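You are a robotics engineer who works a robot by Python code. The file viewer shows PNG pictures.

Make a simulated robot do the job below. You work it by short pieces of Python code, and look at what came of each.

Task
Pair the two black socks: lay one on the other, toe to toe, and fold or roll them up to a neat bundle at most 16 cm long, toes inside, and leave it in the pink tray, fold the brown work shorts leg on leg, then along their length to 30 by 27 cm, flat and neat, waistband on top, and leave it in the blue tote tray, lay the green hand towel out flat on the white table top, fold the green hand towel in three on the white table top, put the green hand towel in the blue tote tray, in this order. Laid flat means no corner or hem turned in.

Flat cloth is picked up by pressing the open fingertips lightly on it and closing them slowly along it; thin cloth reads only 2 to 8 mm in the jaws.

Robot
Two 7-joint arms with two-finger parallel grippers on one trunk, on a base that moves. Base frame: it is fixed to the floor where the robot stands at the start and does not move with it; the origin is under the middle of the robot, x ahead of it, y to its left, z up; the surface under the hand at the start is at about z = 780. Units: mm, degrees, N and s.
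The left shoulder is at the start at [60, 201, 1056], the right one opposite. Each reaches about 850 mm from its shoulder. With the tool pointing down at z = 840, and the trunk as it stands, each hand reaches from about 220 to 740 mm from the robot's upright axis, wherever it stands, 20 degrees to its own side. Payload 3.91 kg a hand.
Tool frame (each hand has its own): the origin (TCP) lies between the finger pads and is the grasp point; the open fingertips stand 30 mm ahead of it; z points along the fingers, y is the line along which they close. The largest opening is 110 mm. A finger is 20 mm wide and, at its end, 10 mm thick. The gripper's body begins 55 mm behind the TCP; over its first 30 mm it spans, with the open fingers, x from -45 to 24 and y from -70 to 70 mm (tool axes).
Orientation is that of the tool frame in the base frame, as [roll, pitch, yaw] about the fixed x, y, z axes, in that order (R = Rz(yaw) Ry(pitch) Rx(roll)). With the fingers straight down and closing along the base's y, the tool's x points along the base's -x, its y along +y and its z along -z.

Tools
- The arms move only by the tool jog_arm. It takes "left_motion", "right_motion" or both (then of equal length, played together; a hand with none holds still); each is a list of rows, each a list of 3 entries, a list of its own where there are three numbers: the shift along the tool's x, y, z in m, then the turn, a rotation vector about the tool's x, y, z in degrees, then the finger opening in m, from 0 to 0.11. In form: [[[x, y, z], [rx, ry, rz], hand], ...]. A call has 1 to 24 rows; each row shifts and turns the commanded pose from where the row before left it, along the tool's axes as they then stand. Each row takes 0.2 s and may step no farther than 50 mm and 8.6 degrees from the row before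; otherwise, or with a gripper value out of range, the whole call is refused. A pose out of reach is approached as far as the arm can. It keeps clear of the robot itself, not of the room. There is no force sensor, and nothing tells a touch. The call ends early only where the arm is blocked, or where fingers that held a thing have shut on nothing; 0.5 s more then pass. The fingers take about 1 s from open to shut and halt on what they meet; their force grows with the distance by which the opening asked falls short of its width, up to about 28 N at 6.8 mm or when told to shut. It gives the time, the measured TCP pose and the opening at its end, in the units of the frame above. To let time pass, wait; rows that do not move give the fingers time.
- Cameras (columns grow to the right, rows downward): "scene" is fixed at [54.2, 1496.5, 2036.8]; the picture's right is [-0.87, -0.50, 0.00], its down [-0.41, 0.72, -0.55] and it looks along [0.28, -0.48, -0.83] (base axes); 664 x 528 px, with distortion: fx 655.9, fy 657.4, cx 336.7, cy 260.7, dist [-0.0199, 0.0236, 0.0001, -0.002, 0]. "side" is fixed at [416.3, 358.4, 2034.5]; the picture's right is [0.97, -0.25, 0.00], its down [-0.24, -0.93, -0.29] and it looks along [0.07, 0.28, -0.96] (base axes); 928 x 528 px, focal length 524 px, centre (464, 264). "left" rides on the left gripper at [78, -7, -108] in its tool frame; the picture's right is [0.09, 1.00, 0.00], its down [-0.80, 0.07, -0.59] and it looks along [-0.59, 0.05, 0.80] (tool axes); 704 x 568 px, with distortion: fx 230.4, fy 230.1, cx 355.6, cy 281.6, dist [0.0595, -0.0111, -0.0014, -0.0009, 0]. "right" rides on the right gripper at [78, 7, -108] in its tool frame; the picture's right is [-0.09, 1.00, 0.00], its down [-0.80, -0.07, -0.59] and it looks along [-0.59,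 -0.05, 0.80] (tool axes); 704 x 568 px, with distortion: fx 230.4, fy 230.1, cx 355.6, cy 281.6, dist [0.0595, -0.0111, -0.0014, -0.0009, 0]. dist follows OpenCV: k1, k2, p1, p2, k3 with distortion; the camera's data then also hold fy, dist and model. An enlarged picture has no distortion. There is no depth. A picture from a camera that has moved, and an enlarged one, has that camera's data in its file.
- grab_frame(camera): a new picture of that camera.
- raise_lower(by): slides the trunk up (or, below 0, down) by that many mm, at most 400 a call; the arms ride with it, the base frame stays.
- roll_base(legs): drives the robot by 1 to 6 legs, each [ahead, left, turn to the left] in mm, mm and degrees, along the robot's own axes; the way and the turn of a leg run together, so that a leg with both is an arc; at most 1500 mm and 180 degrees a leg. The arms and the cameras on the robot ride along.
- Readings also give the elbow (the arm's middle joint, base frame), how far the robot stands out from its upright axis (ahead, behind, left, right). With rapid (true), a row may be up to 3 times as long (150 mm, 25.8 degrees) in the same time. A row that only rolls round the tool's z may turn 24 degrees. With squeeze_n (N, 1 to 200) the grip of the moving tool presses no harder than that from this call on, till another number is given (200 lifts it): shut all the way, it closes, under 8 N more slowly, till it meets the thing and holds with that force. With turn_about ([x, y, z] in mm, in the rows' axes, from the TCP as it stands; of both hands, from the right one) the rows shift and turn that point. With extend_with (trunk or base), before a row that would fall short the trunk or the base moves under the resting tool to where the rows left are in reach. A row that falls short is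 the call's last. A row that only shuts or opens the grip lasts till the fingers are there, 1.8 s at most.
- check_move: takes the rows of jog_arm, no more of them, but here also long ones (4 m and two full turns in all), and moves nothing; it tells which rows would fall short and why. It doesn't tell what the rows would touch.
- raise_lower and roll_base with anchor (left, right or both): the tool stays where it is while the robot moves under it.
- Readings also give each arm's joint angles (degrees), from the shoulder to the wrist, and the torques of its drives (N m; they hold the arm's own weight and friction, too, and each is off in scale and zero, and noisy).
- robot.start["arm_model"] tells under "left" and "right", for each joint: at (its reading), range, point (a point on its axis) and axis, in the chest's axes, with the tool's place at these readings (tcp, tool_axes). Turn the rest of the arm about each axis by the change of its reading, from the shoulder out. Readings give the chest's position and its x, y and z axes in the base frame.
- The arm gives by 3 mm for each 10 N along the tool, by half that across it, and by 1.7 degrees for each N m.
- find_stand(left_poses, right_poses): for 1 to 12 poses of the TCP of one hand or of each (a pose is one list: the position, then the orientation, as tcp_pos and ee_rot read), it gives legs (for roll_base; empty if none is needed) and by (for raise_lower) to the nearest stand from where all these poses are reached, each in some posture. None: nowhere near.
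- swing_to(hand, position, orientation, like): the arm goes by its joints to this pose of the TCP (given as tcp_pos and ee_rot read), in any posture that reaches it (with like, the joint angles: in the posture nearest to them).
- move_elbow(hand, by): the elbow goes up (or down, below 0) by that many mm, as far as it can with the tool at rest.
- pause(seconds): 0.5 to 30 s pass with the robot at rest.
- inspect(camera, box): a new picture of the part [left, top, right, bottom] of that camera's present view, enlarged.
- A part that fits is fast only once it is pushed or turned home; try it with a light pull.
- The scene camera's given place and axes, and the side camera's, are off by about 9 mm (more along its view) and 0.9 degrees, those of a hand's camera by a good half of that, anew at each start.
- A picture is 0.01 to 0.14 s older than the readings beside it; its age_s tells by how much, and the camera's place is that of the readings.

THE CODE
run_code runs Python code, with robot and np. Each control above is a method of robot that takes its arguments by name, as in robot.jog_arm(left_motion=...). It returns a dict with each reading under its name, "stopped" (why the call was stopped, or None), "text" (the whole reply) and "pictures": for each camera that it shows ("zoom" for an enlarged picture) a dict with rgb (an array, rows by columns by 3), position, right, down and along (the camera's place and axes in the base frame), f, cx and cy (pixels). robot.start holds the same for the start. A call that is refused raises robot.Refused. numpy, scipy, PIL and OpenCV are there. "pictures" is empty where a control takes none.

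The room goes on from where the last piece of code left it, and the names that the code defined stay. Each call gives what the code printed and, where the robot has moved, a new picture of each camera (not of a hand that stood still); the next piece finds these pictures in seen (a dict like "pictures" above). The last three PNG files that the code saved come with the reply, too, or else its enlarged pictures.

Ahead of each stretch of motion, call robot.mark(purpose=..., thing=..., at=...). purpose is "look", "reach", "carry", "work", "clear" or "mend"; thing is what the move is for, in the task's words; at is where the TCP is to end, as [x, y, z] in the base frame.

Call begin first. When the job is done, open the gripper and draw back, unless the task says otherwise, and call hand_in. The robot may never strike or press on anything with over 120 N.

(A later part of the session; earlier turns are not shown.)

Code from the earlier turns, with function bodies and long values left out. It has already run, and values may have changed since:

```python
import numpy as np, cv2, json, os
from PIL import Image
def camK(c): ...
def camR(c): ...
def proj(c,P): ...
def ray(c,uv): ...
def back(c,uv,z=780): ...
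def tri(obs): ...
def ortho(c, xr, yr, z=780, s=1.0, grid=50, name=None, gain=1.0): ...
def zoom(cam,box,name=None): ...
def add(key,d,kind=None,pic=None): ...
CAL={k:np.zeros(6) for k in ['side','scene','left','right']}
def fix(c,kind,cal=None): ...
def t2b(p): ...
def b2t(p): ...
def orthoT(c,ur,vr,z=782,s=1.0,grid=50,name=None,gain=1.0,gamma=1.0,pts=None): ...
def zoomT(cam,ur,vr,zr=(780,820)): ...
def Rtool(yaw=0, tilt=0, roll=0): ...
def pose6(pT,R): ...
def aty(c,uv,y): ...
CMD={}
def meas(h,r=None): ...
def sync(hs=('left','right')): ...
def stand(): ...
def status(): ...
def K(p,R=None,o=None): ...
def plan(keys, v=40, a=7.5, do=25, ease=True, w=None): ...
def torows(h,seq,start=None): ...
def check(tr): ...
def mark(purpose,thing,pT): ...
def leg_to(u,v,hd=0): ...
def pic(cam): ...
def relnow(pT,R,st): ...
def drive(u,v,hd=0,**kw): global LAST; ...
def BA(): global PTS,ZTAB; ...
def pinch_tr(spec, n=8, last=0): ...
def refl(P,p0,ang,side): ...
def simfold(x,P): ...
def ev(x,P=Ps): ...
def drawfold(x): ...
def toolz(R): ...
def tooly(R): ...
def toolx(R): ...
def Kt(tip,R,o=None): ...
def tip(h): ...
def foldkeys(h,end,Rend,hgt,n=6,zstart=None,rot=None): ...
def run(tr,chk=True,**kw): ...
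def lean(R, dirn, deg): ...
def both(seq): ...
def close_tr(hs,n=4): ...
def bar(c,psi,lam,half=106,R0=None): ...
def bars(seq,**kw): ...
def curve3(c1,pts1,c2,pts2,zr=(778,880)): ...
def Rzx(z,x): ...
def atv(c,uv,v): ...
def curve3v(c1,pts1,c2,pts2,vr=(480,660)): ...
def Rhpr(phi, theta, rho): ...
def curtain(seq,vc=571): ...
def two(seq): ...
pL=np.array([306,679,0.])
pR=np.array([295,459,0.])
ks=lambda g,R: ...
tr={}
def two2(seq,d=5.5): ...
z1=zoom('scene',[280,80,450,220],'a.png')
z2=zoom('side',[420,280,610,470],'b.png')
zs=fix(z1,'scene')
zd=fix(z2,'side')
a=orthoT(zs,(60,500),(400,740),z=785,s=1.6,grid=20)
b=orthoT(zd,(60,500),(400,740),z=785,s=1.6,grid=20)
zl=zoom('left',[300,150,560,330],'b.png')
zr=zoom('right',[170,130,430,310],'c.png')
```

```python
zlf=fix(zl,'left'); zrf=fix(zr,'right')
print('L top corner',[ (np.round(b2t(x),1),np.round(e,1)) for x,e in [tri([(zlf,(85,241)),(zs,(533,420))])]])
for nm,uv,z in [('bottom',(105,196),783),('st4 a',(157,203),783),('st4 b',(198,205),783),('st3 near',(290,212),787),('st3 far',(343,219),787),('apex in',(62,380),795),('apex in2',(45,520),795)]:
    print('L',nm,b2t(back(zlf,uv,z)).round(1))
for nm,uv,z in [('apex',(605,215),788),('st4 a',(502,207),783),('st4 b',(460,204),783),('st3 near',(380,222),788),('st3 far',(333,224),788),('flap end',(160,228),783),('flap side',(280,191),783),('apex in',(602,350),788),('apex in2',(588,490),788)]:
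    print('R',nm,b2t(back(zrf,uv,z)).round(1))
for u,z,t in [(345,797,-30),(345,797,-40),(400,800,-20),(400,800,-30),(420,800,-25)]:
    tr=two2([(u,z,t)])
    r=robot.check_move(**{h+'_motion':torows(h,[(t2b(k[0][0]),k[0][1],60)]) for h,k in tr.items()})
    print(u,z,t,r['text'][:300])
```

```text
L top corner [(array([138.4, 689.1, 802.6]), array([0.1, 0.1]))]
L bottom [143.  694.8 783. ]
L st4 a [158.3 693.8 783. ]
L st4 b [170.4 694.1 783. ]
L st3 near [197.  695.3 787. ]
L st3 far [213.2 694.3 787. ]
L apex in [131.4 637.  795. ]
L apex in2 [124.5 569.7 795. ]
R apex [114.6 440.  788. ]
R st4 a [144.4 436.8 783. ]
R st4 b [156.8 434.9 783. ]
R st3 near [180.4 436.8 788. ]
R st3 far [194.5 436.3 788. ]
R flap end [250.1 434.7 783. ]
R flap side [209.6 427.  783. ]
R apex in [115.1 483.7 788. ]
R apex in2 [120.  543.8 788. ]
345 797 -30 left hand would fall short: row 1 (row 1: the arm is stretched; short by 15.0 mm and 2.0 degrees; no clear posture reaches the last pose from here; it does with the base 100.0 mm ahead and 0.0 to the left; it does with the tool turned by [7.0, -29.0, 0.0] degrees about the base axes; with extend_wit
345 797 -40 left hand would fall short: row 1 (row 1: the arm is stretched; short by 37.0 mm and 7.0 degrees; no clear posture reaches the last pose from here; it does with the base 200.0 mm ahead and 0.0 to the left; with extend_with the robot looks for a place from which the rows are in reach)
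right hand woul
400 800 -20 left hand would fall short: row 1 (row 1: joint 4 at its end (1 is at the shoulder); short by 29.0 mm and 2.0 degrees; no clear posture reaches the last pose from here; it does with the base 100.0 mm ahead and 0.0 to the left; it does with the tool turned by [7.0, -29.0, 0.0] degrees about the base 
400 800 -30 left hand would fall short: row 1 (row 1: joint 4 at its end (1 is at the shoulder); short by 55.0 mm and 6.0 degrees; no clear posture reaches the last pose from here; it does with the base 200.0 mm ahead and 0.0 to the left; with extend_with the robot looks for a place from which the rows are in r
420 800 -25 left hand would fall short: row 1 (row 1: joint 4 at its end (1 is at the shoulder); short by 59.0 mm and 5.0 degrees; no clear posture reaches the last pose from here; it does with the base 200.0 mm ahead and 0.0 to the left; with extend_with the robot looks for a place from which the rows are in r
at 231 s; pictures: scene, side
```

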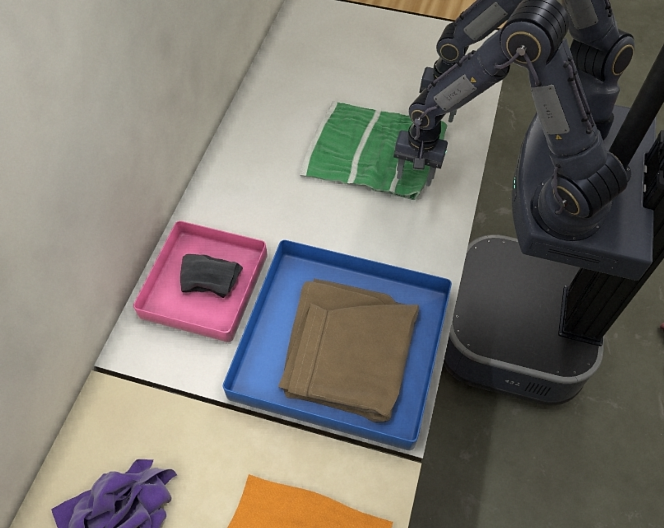

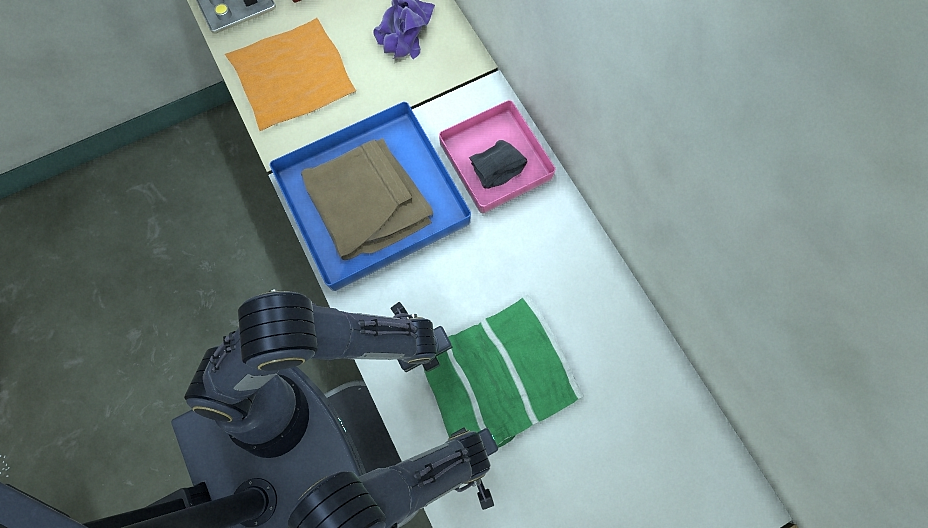

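```python
pL=np.array([145.,672,0]); pR=np.array([131.,459,0])
mark('reach','green hand towel',[138,565,810])
k={'left':[Kt([pL[0],pL[1],800],Rtool(-90,4),56),Kt([pL[0],pL[1],780.3],Rtool(-90,4),56)],
   'right':[Kt([pR[0],pR[1],800],Rtool(90,4),56),Kt([pR[0],pR[1],780.3],Rtool(90,4),56)]}
run(plan(k,v=[22,8]))
status()
run(pinch_tr({'left':[-25,0,1.7],'right':[-25,0,1.7]},n=8))
status()
z1=zoom('scene',[365,165,445,225],'a.png')
zl=zoom('left',[290,190,450,320],'b.png')
zr=zoom('right',[270,160,430,290],'c.png')
```

```text
left T [143.2 671.9 813.3] err [ 0.3 -0.1  3.1] ang 0.4 open 56.7 q [-36  51 -26 117  -4  17 -69] tq [-3.86, -9.55, -0.86, -1.84, 0.03, -0.18, 0.08]
right T [127.9 458.  813.4] err [-1.  -1.   3.2] ang 0.4 open 56.9 q [ -43   53  -36  121   29   16 -100] tq [-2.52, -8.37, -0.64, -2.03, 0.22, 0.01, -0.12]
stand [-257.7  571.4] 0.3 chest z 1055.7 t 232.4 stopped None
left T [119.9 671.7 815. ] err [ 2.  -0.3  3.1] ang 0.6 open 8.4 q [-38  49 -26 122  -4  14 -68] tq [-3.69, -8.59, -0.91, 0.08, 0.03, 0.42, 0.08]
right T [104.5 458.4 815.8] err [ 0.6 -0.6  3.9] ang 0.6 open 8.4 q [ -44   51  -35  126   29   13 -100] tq [-2.29, -5.81, -0.13, -0.07, 0.03, 0.81, -0.04]
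stand [-257.7  571.4] 0.3 chest z 1055.4 t 235.3 stopped None
at 235 s; pictures: scene, right, left, side, a.png, b.png, c.png
```

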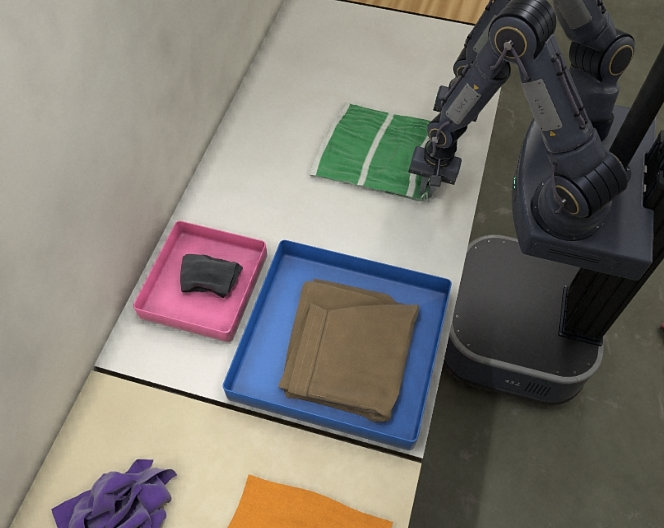

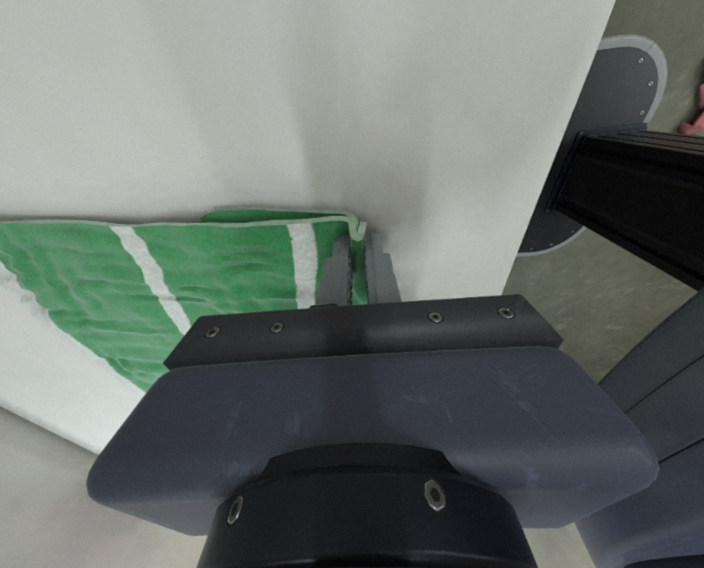

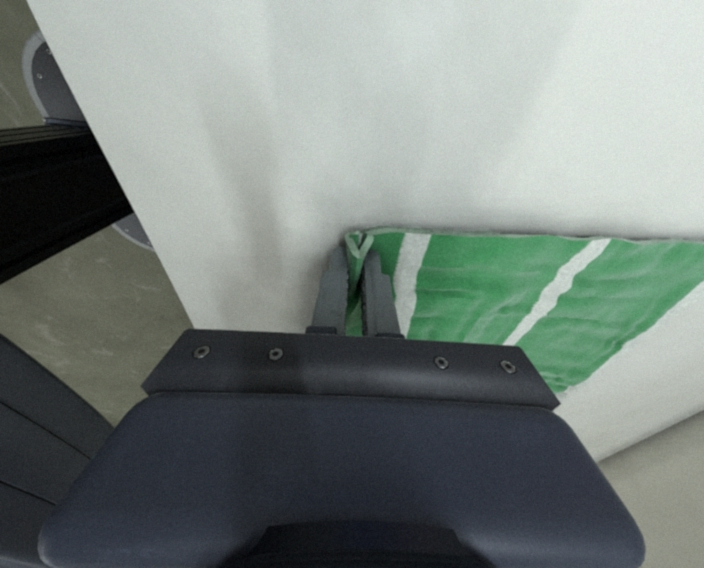

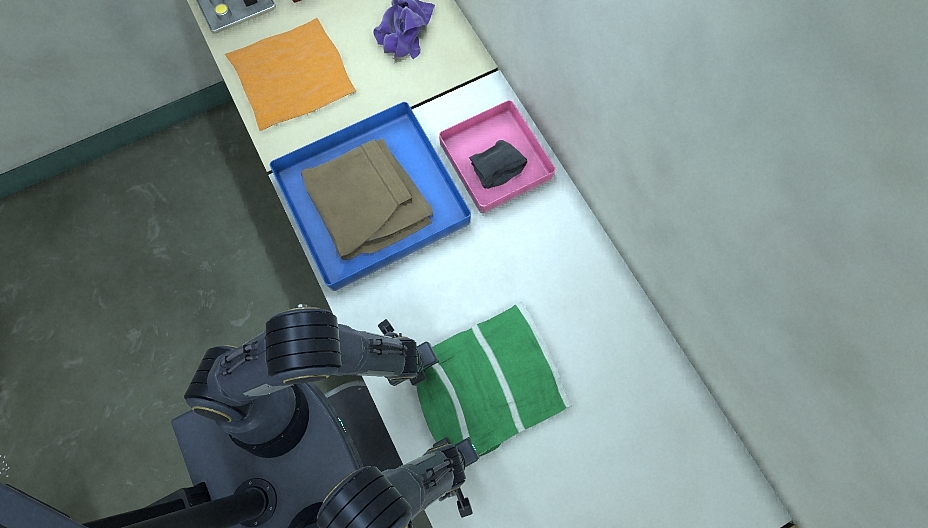

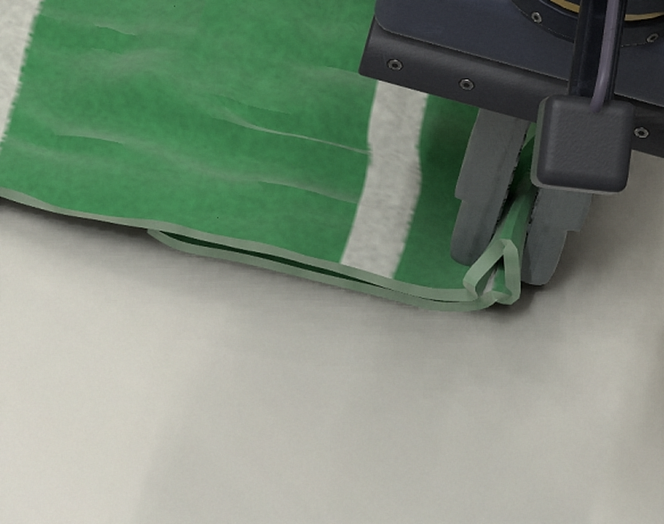

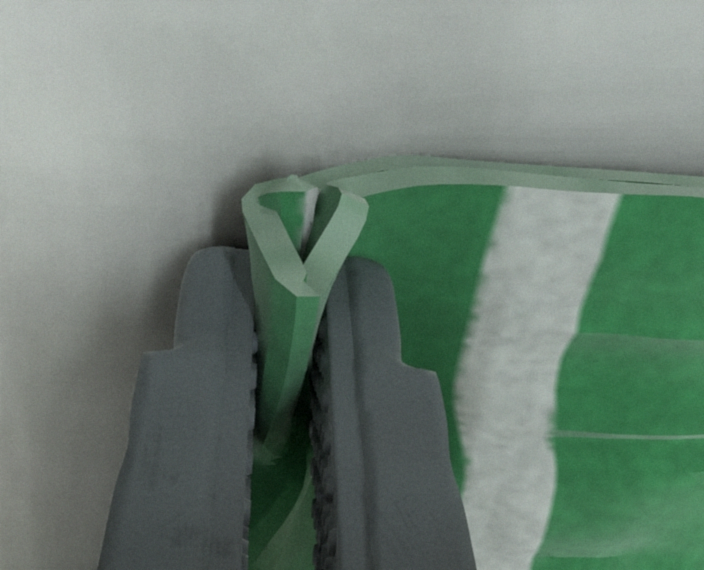

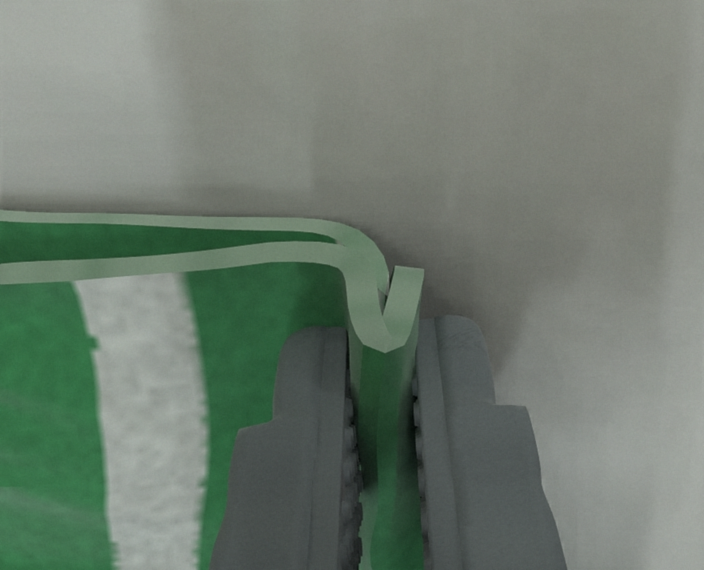

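```python
mark('work','green hand towel',[140,565,945])
k={'left':[Kt([118,673,800],Rtool(-90,2)),Kt([116,674,860],Rtool(-90,-3)),Kt([135,675,915],Rtool(-90,-10))],
   'right':[Kt([106,458.5,800],Rtool(90,2)),Kt([108,457,860],Rtool(90,-3)),Kt([129,456,915],Rtool(90,-10))]}
run(plan(k,v=[12,20,20]))
status()
z1=zoom('scene',[310,70,470,220],'a.png')
z2=zoom('side',[400,280,590,470],'b.png')
```

```text
left T [140.7 674.9 943.8] err [ 0.5 -0.1 -0.7] ang 0.2 open 8.4 q [-38  35 -26 106  -2  57 -72] tq [-3.46, -10.1, -0.56, -4.81, 0.07, 0.1, 0.0]
right T [133.8 454.8 945.3] err [-0.4 -1.2  0.8] ang 0.2 open 7.8 q [-56  43 -54 108  18  59 -92] tq [-3.38, -8.15, -1.93, -4.58, 0.03, 0.36, -0.02]
stand [-257.7  571.4] 0.3 chest z 1055.7 t 238.2 stopped None
at 239 s; pictures: scene, right, left, side, a.png, b.png
```

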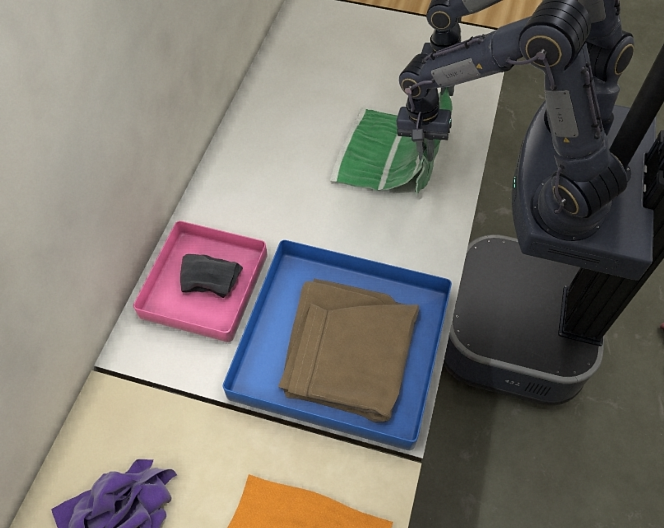

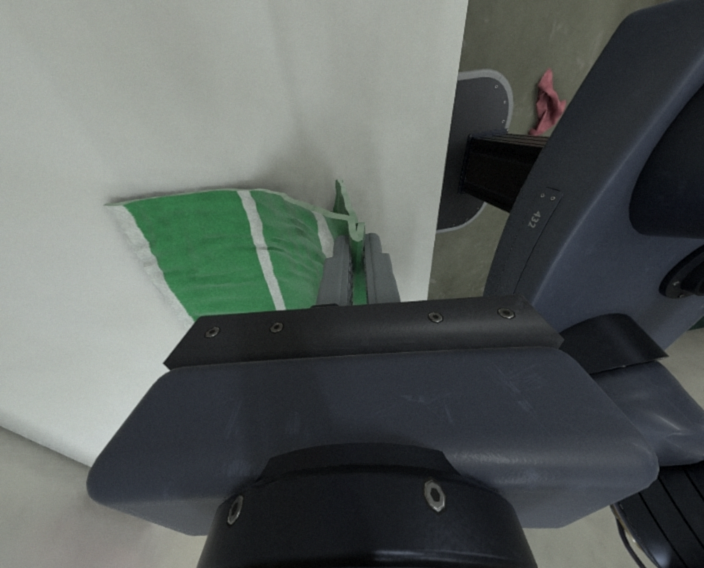

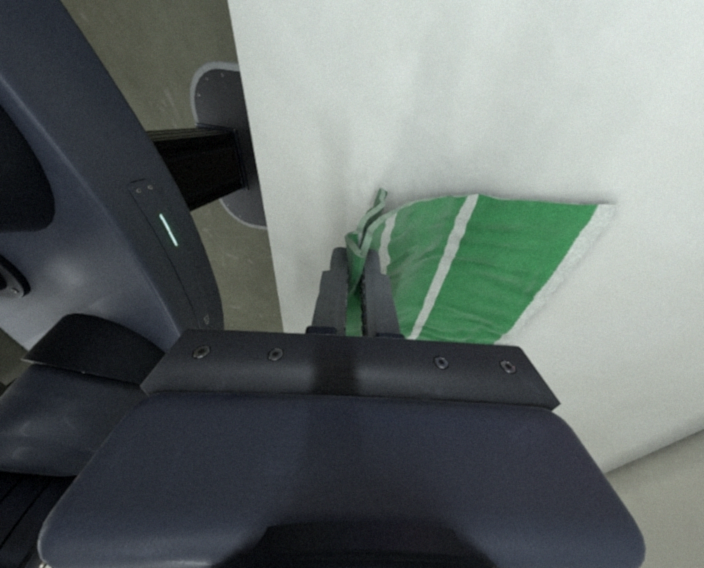

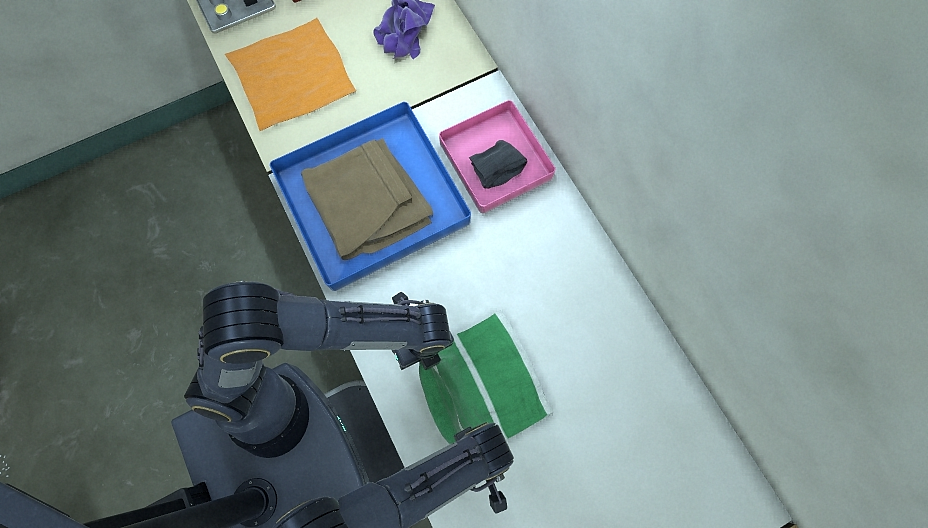

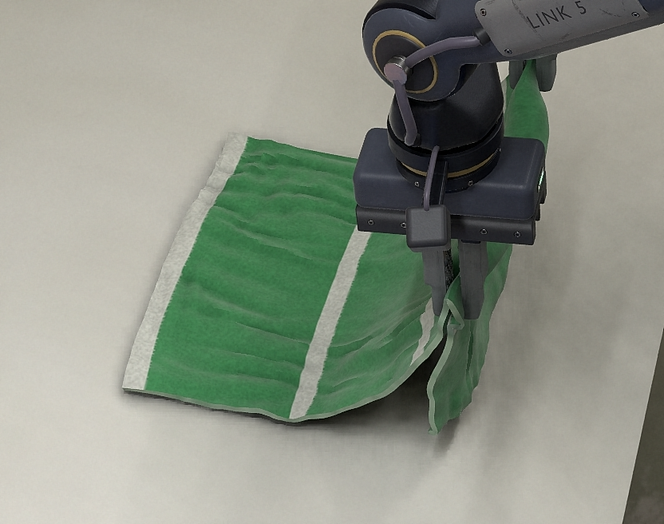

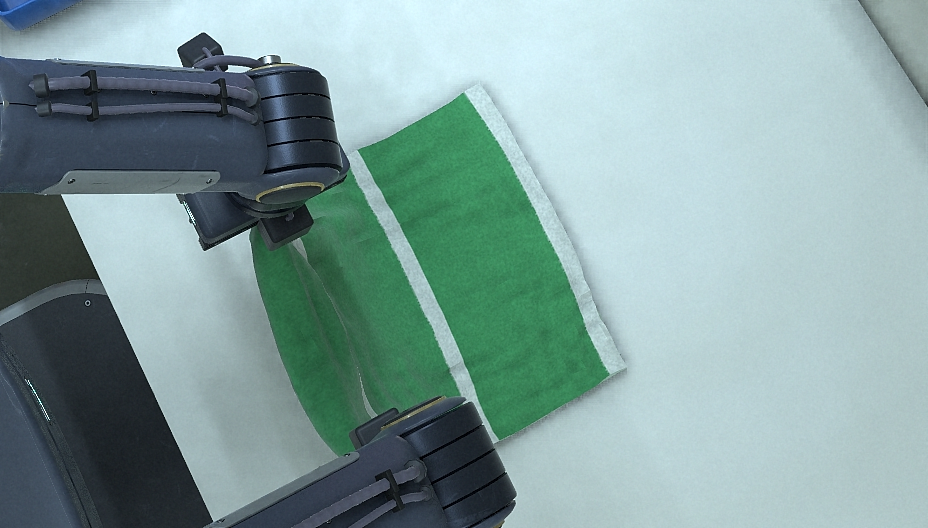

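```python
zs=fix(z1,'scene'); zd=fix(z2,'side')
a=orthoT(zs,(40,420),(400,740),z=784,s=1.6,grid=20); b=orthoT(zd,(40,420),(400,740),z=784,s=1.6,grid=20)
Image.fromarray(np.hstack([a,b])).save('a.png')
zl=zoom('left',[290,160,450,290],'b.png')
zr=zoom('right',[270,160,430,290],'c.png')
```

```text
at 239 s; pictures: a.png, b.png, c.png
```

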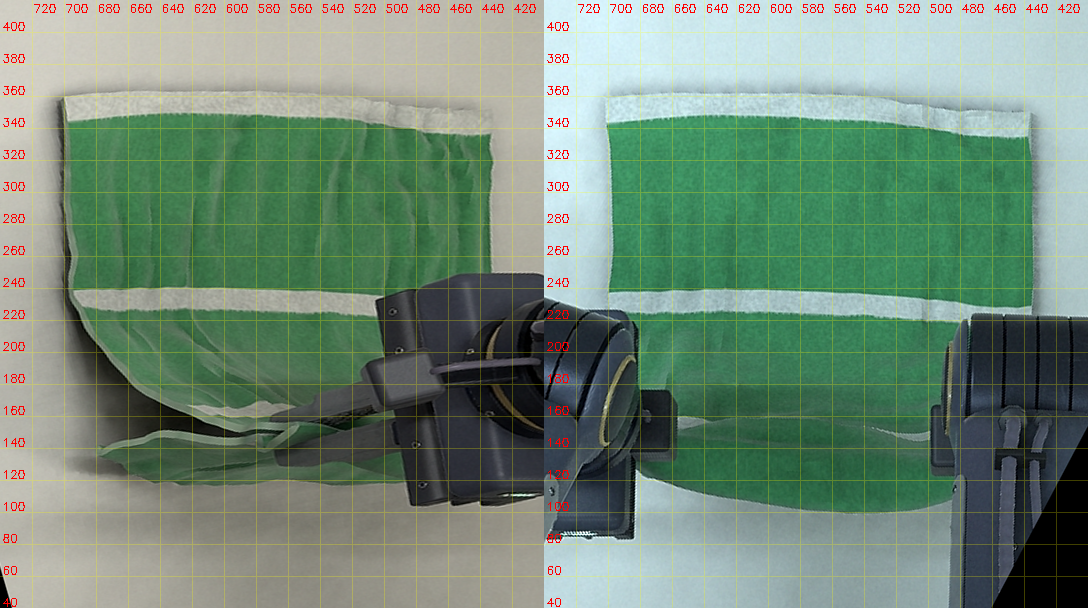

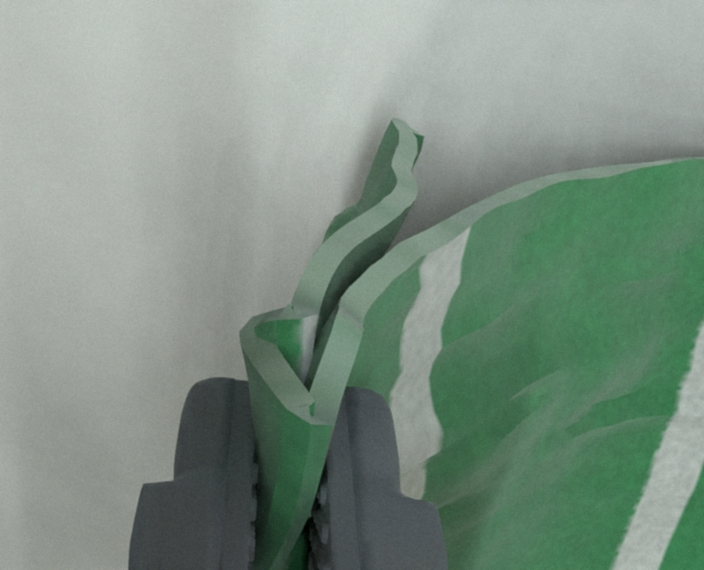

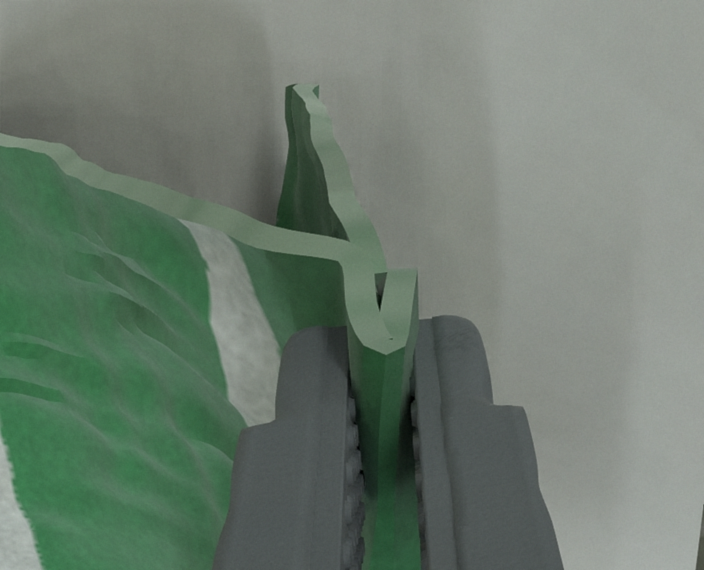

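```python
mark('work','green hand towel',[330,566,822])
drive(-203,571.4,0.3)
status()
k={'left':[Kt([238,676,893],Rtool(-90,-20)),Kt([283,677,852],Rtool(-90,-30)),Kt([308,677,816],Rtool(-90,-36)),Kt([317,677,797],Rtool(-90,-36))],
   'right':[Kt([231,457,893],Rtool(90,-20)),Kt([276,457,852],Rtool(90,-30)),Kt([301,457,816],Rtool(90,-36)),Kt([310,457,797],Rtool(90,-36))]}
run(plan(k,v=[22,20,16,10],a=5))
status()
z1=zoom('scene',[310,90,450,220],'a.png')
z2=zoom('side',[420,300,590,460],'b.png')
```

```text
left T [196.2 674.9 943.4] err [0. 0. 0.] ang 0.0 open 8.4 q [-38  35 -26 106  -2  57 -72] tq [-4.19, -10.72, -0.77, -4.82, 0.03, 0.2, 0.1]
right T [188.9 455.2 944.4] err [0. 0. 0.] ang 0.0 open 7.8 q [-56  43 -54 108  18  59 -92] tq [-3.66, -8.73, -1.92, -4.41, 0.04, 0.3, -0.02]
stand [-202.4  571.3] 0.1 chest z 1055.6 t 240.8 stopped None
left T [334.9 677.4 821.9] err [0.3 0.4 0.6] ang 0.2 open 8.4 q [-13  79 -19  44   4  96 -82] tq [-6.73, -19.18, -1.18, -4.75, 0.02, 0.48, 0.07]
right T [328.  457.4 821.6] err [0.4 0.4 0.3] ang 0.2 open 7.6 q [-20  81 -40  48  22  96 -91] tq [-6.08, -16.71, -1.63, -4.87, -0.08, 0.42, 0.04]
stand [-202.3  571.2] 0.1 chest z 1056.0 t 243.8 stopped None
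at 244 s; pictures: scene, right, left, side, a.png, b.png
```

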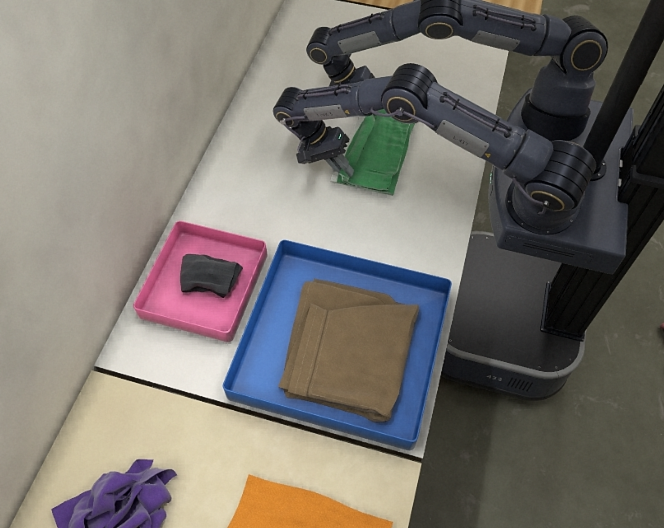

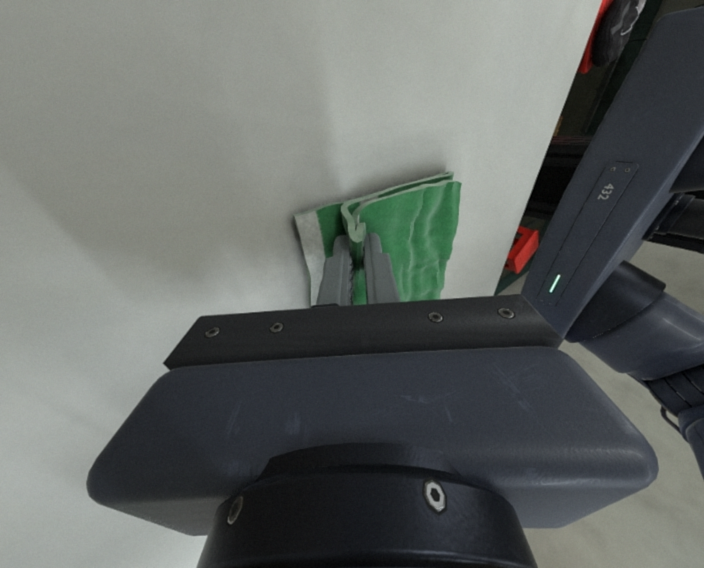

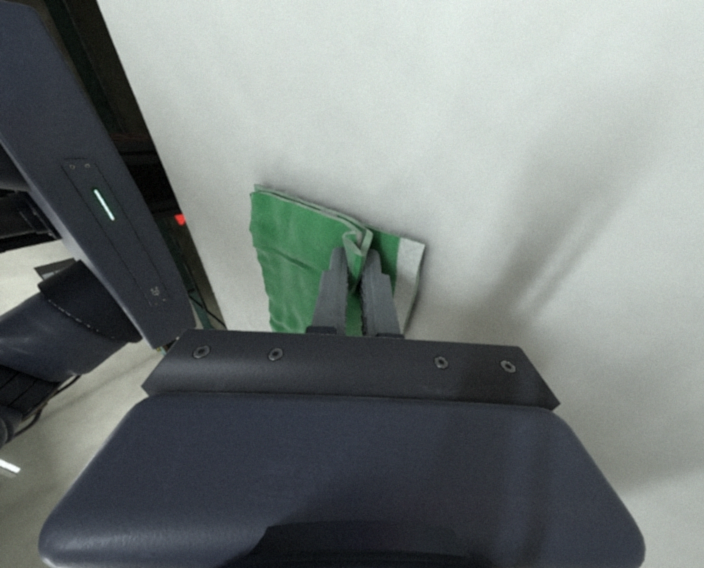

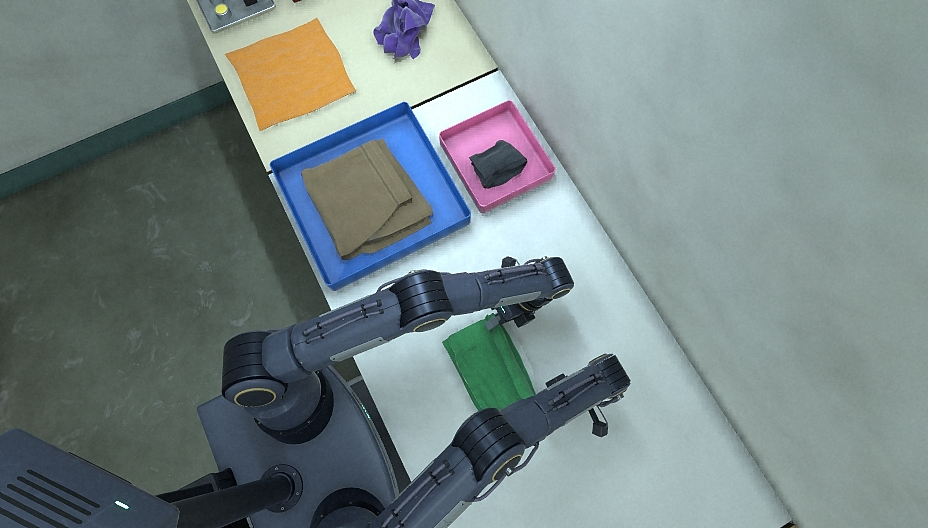

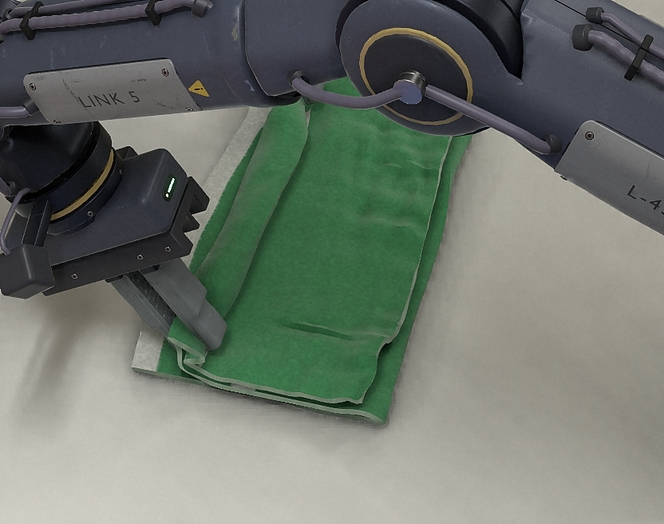

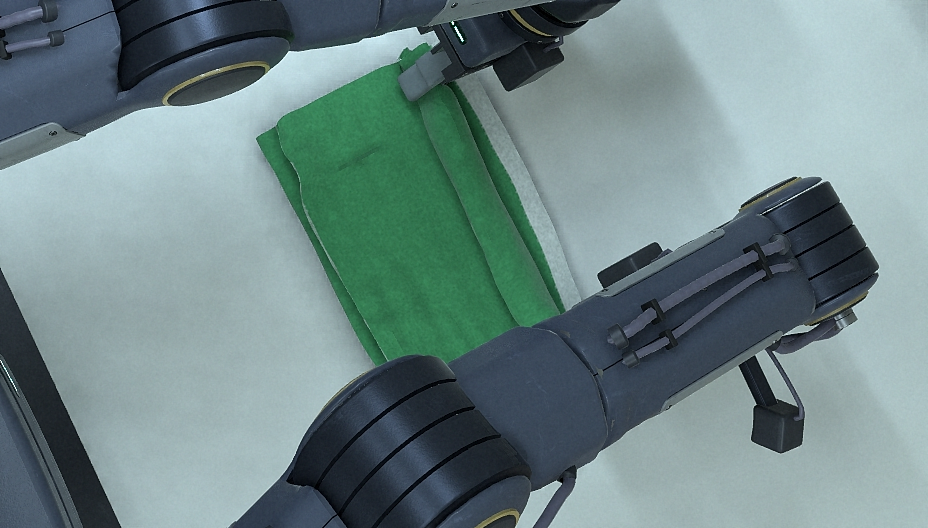

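```python
def Kf(h,u,z,t,o,which,v):
    # key by the inner tip edge of the near (-1) or far (+1) finger
    e=np.array([np.cos(np.radians(t)),0,np.sin(np.radians(t))])
    return Kt(np.array([u,v,z])-which*e*o/2,Rtool(-90 if h=='left' else 90,t),o)
mark('clear','green hand towel',[328,566,822])
k={}
for h,du,v in (('left',0,677),('right',-7,457)):
    k[h]=[Kf(h,321+du,794.8,-36,20,1,v),Kf(h,324+du,795,-35,34,1,v),Kf(h,345+du,792.5,-22,52,1,v),Kf(h,359+du,789,-7,68,1,v)]
for h in k: CMD[h]=(CMD[h][0],CMD[h][1],8.0) if isinstance(CMD[h],tuple) else [CMD[h][0],CMD[h][1],8.0]
run(plan(k,v=10,a=5,do=9))
status()
z1=zoom('scene',[315,140,415,215],'a.png')
zl=zoom('left',[240,170,460,330],'b.png')
zr=zoom('right',[260,150,480,310],'c.png')
```

```text
left T [328.7 676.9 823.4] err [-0.2 -0.1  0.5] ang 0.2 open 65.9 q [-23  62 -23  79   2  52 -80] tq [-5.7, -16.97, -1.33, -5.33, 0.04, 0.12, 0.0]
right T [321.4 456.1 823.2] err [-0.5 -0.9  0.3] ang 0.3 open 65.5 q [-34  67 -44  82  27  54 -98] tq [-5.7, -14.45, -1.98, -4.31, 0.17, 0.2, -0.08]
stand [-202.3  571.2] 0.1 chest z 1056.0 t 247.1 stopped None
at 247 s; pictures: scene, right, left, side, a.png, b.png, c.png
```

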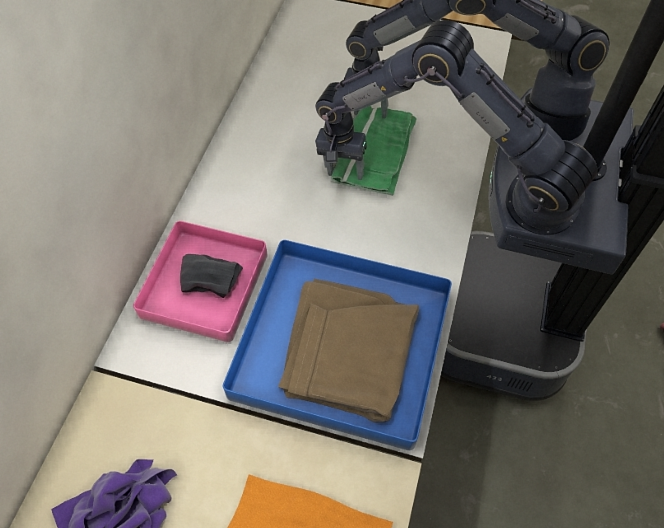

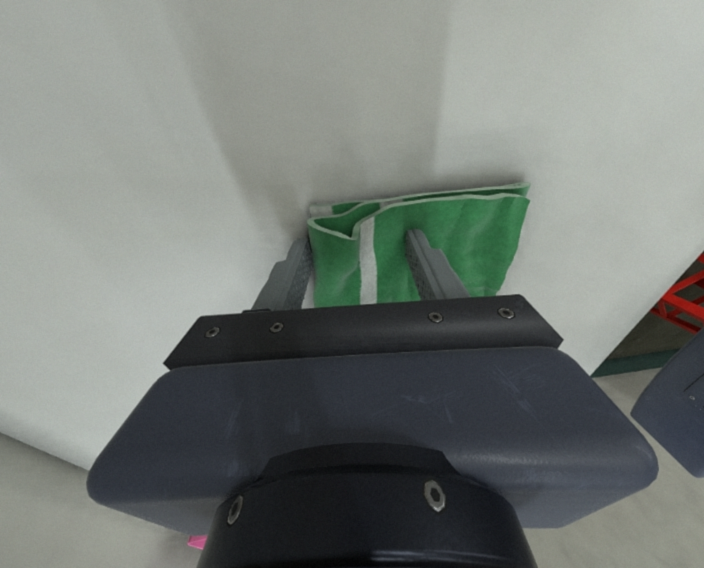

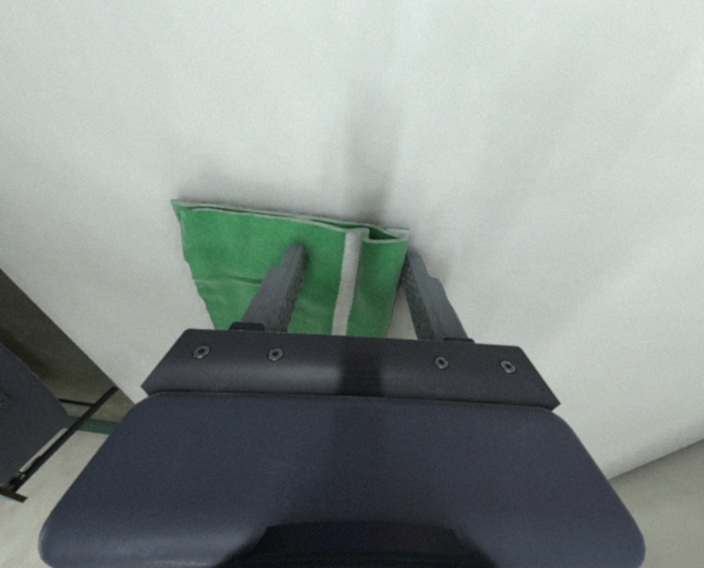

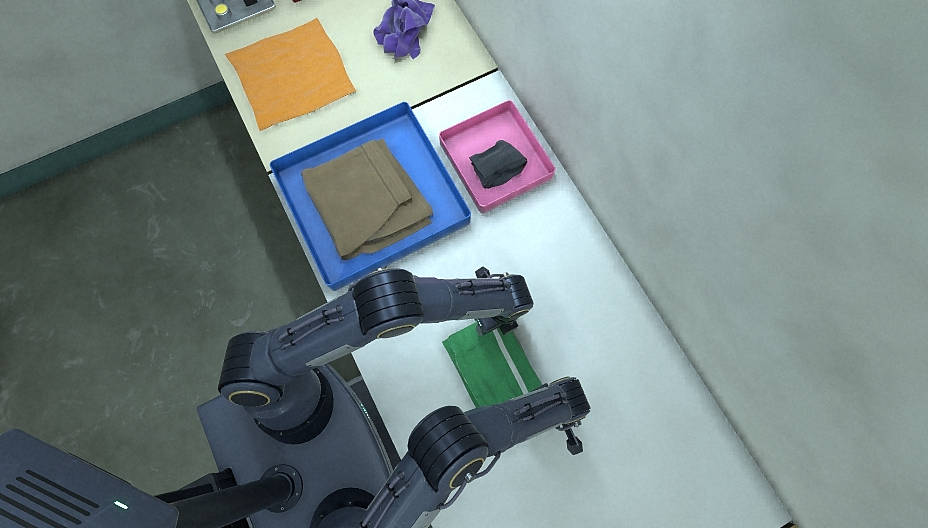

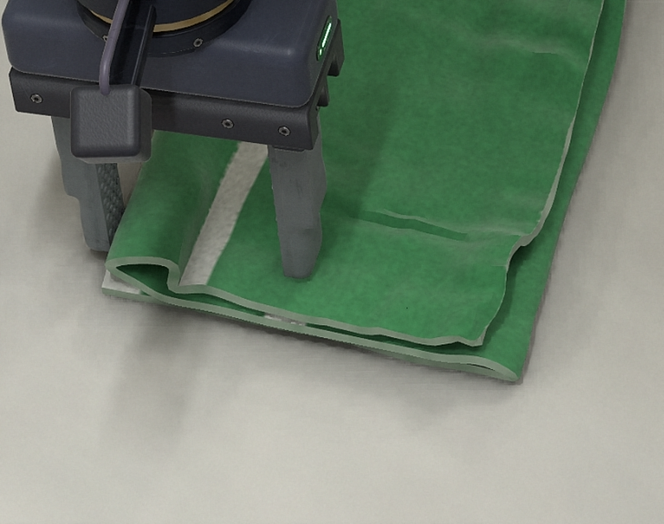

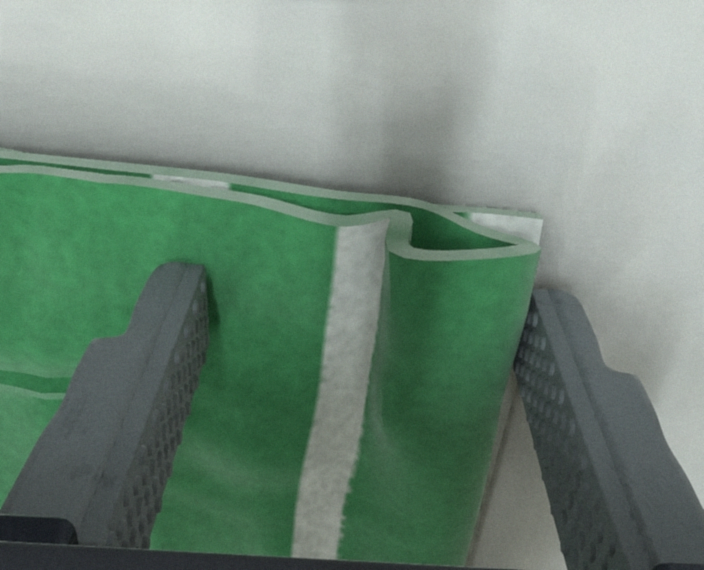

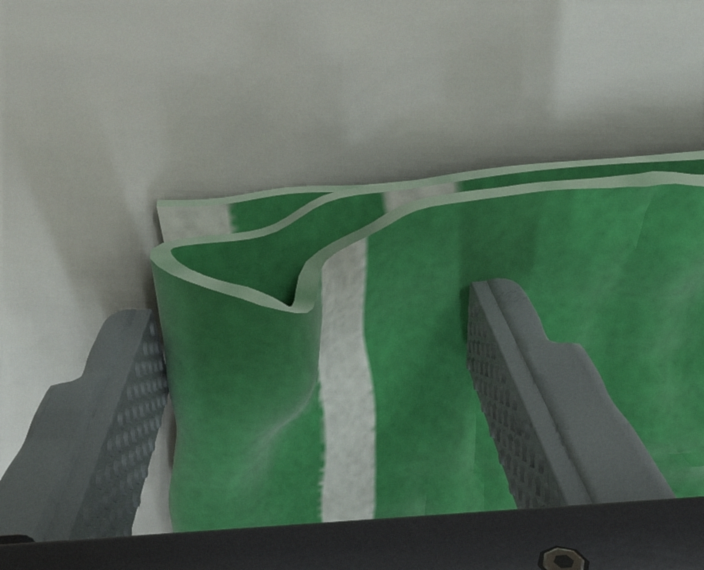

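```python
zs=fix(z1,'scene'); zlf=fix(zl,'left'); zrf=fix(zr,'right')
for nm,a,b in [('crest',(400,253),(171,266)),('apex',(538,248),(108,266)),('concave',(405,214),(178,290)),('corner',(543,214),(102,290))]:
    x,e=tri([(zlf,a),(zs,b)]); print('L',nm,b2t(x).round(1),np.round(e,1))
for nm,uv,z in [('flap corner',(483,344),792),('near fold',(520,378),785),('flap e2',(520,245),795),('flap e3',(575,120),792),('near fold2',(590,180),785)]:
    print('L',nm,b2t(back(zs,uv,z)).round(1))
for v in (434,438):
  for nm,uv in [('crest',(297,310)),('apex',(152,255)),('concave',(320,255)),('corner',(157,201)),('st',(370,232)),('top',(470,200))]:
    print('R',v,nm,np.round(atv(zrf,uv,v),1))
```

```text
L crest [331.7 697.6 801.7] [1. 1.]
L apex [357.  696.6 791.3] [0.2 0.2]
L concave [330.  698.3 788.1] [0.5 0.5]
L corner [358.5 698.7 779.3] [0.4 0.4]
L flap corner [213.9 694.4 792. ]
L near fold [197.9 700.5 785. ]
L flap e2 [211.4 647.  795. ]
L flap e3 [205.8 578.1 792. ]
L near fold2 [194.4 599.8 785. ]
R 434 crest [322.7 434.  824.2]
R 434 apex [348.  434.  791.4]
R 434 concave [315.9 434.  802.6]
R 434 corner [348.3 434.  757.8]
R 434 st [304.8 434.  794.5]
R 434 top [281.6 434.  784.1]
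R 438 crest [322.1 438.  816. ]
R 438 apex [349.3 438.  780.8]
R 438 concave [314.9 438.  792.9]
R 438 corner [349.7 438.  744.7]
R 438 st [303.  438.  784.1]
R 438 top [278.1 438.  773. ]
at 247 s; pictures: none, as the robot has not moved
```

```python
mark('work','green hand towel',[322,566,818])
k={}
for h,uf,v,zt in (('left',345,679,820),('right',336,455,832)):
    k[h]=[Kf(h,uf+13,806,-4,64,1,v),Kf(h,uf+6,zt,0,46,1,v),Kf(h,uf,zt-10,0,34,1,v),Kf(h,uf,797,0,34,1,v),Kf(h,uf,787.2,0,34,1,v)]
run(plan(k,v=[16,16,12,10,6],a=5,do=12))
status()
run(pinch_tr({'left':[-7.5,0,0],'right':[-7.5,0,0]},n=3,last=49))
status()
mark('clear','green hand towel',[215,566,910])
k={'left':[Kt([320,679,812],Rtool(-90,0)),Kt([295,678,860],Rtool(-90,0)),Kt([225,676,885],Rtool(-90,4),66)],
   'right':[Kt([311,455,812],Rtool(90,0)),Kt([286,456,860],Rtool(90,0)),Kt([218,458,885],Rtool(90,4),66)]}
run(plan(k,v=[16,30,35]))
robot.pause(seconds=1.5)
status()
z1=zoom('scene',[315,95,435,215],'a.png')
z2=zoom('side',[420,300,590,460],'b.png')
```

```text
left T [327.8 678.9 819.9] err [-0.2 -0.1  2.7] ang 0.2 open 33.2 q [-26  60 -25  86   2  41 -80] tq [-4.44, -12.8, -0.88, -3.91, 0.05, -0.12, 0.08]
right T [318.9 455.  820.1] err [-0.1 -0.   2.9] ang 0.5 open 33.2 q [-36  64 -43  89  27  42 -99] tq [-4.21, -10.28, -0.8, -3.34, 0.23, 0.1, -0.03]
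stand [-202.3  571.2] 0.1 chest z 1056.2 t 249.1 stopped None
left T [322.3 679.2 819.8] err [1.8 0.2 2.6] ang 0.4 open 47.9 q [-26  59 -25  88   2  40 -80] tq [-4.41, -12.76, -1.22, -2.23, 0.02, 0.35, 0.05]
right T [312.9 454.9 819.9] err [ 1.4 -0.1  2.7] ang 0.4 open 48.5 q [-36  64 -42  91  27  41 -99] tq [-4.65, -10.48, -1.95, -2.45, 0.02, 0.5, -0.04]
stand [-202.3  571.2] 0.1 chest z 1055.9 t 250.8 stopped None
left T [222.5 676.  915.5] err [-0.4  0.   0.6] ang 0.2 open 65.7 q [-42  37 -31 112  -4  37 -71] tq [-3.31, -9.84, -1.0, -4.89, 0.05, -0.06, -0.02]
right T [215.5 457.7 915.1] err [-0.4 -0.3  0.2] ang 0.2 open 66.4 q [-57  45 -53 114  23  38 -95] tq [-3.15, -8.56, -1.57, -4.86, 0.02, 0.07, -0.08]
stand [-202.3  571.2] 0.1 chest z 1055.8 t 252.8 stopped None
at 254 s; pictures: scene, right, left, side, a.png, b.png
```

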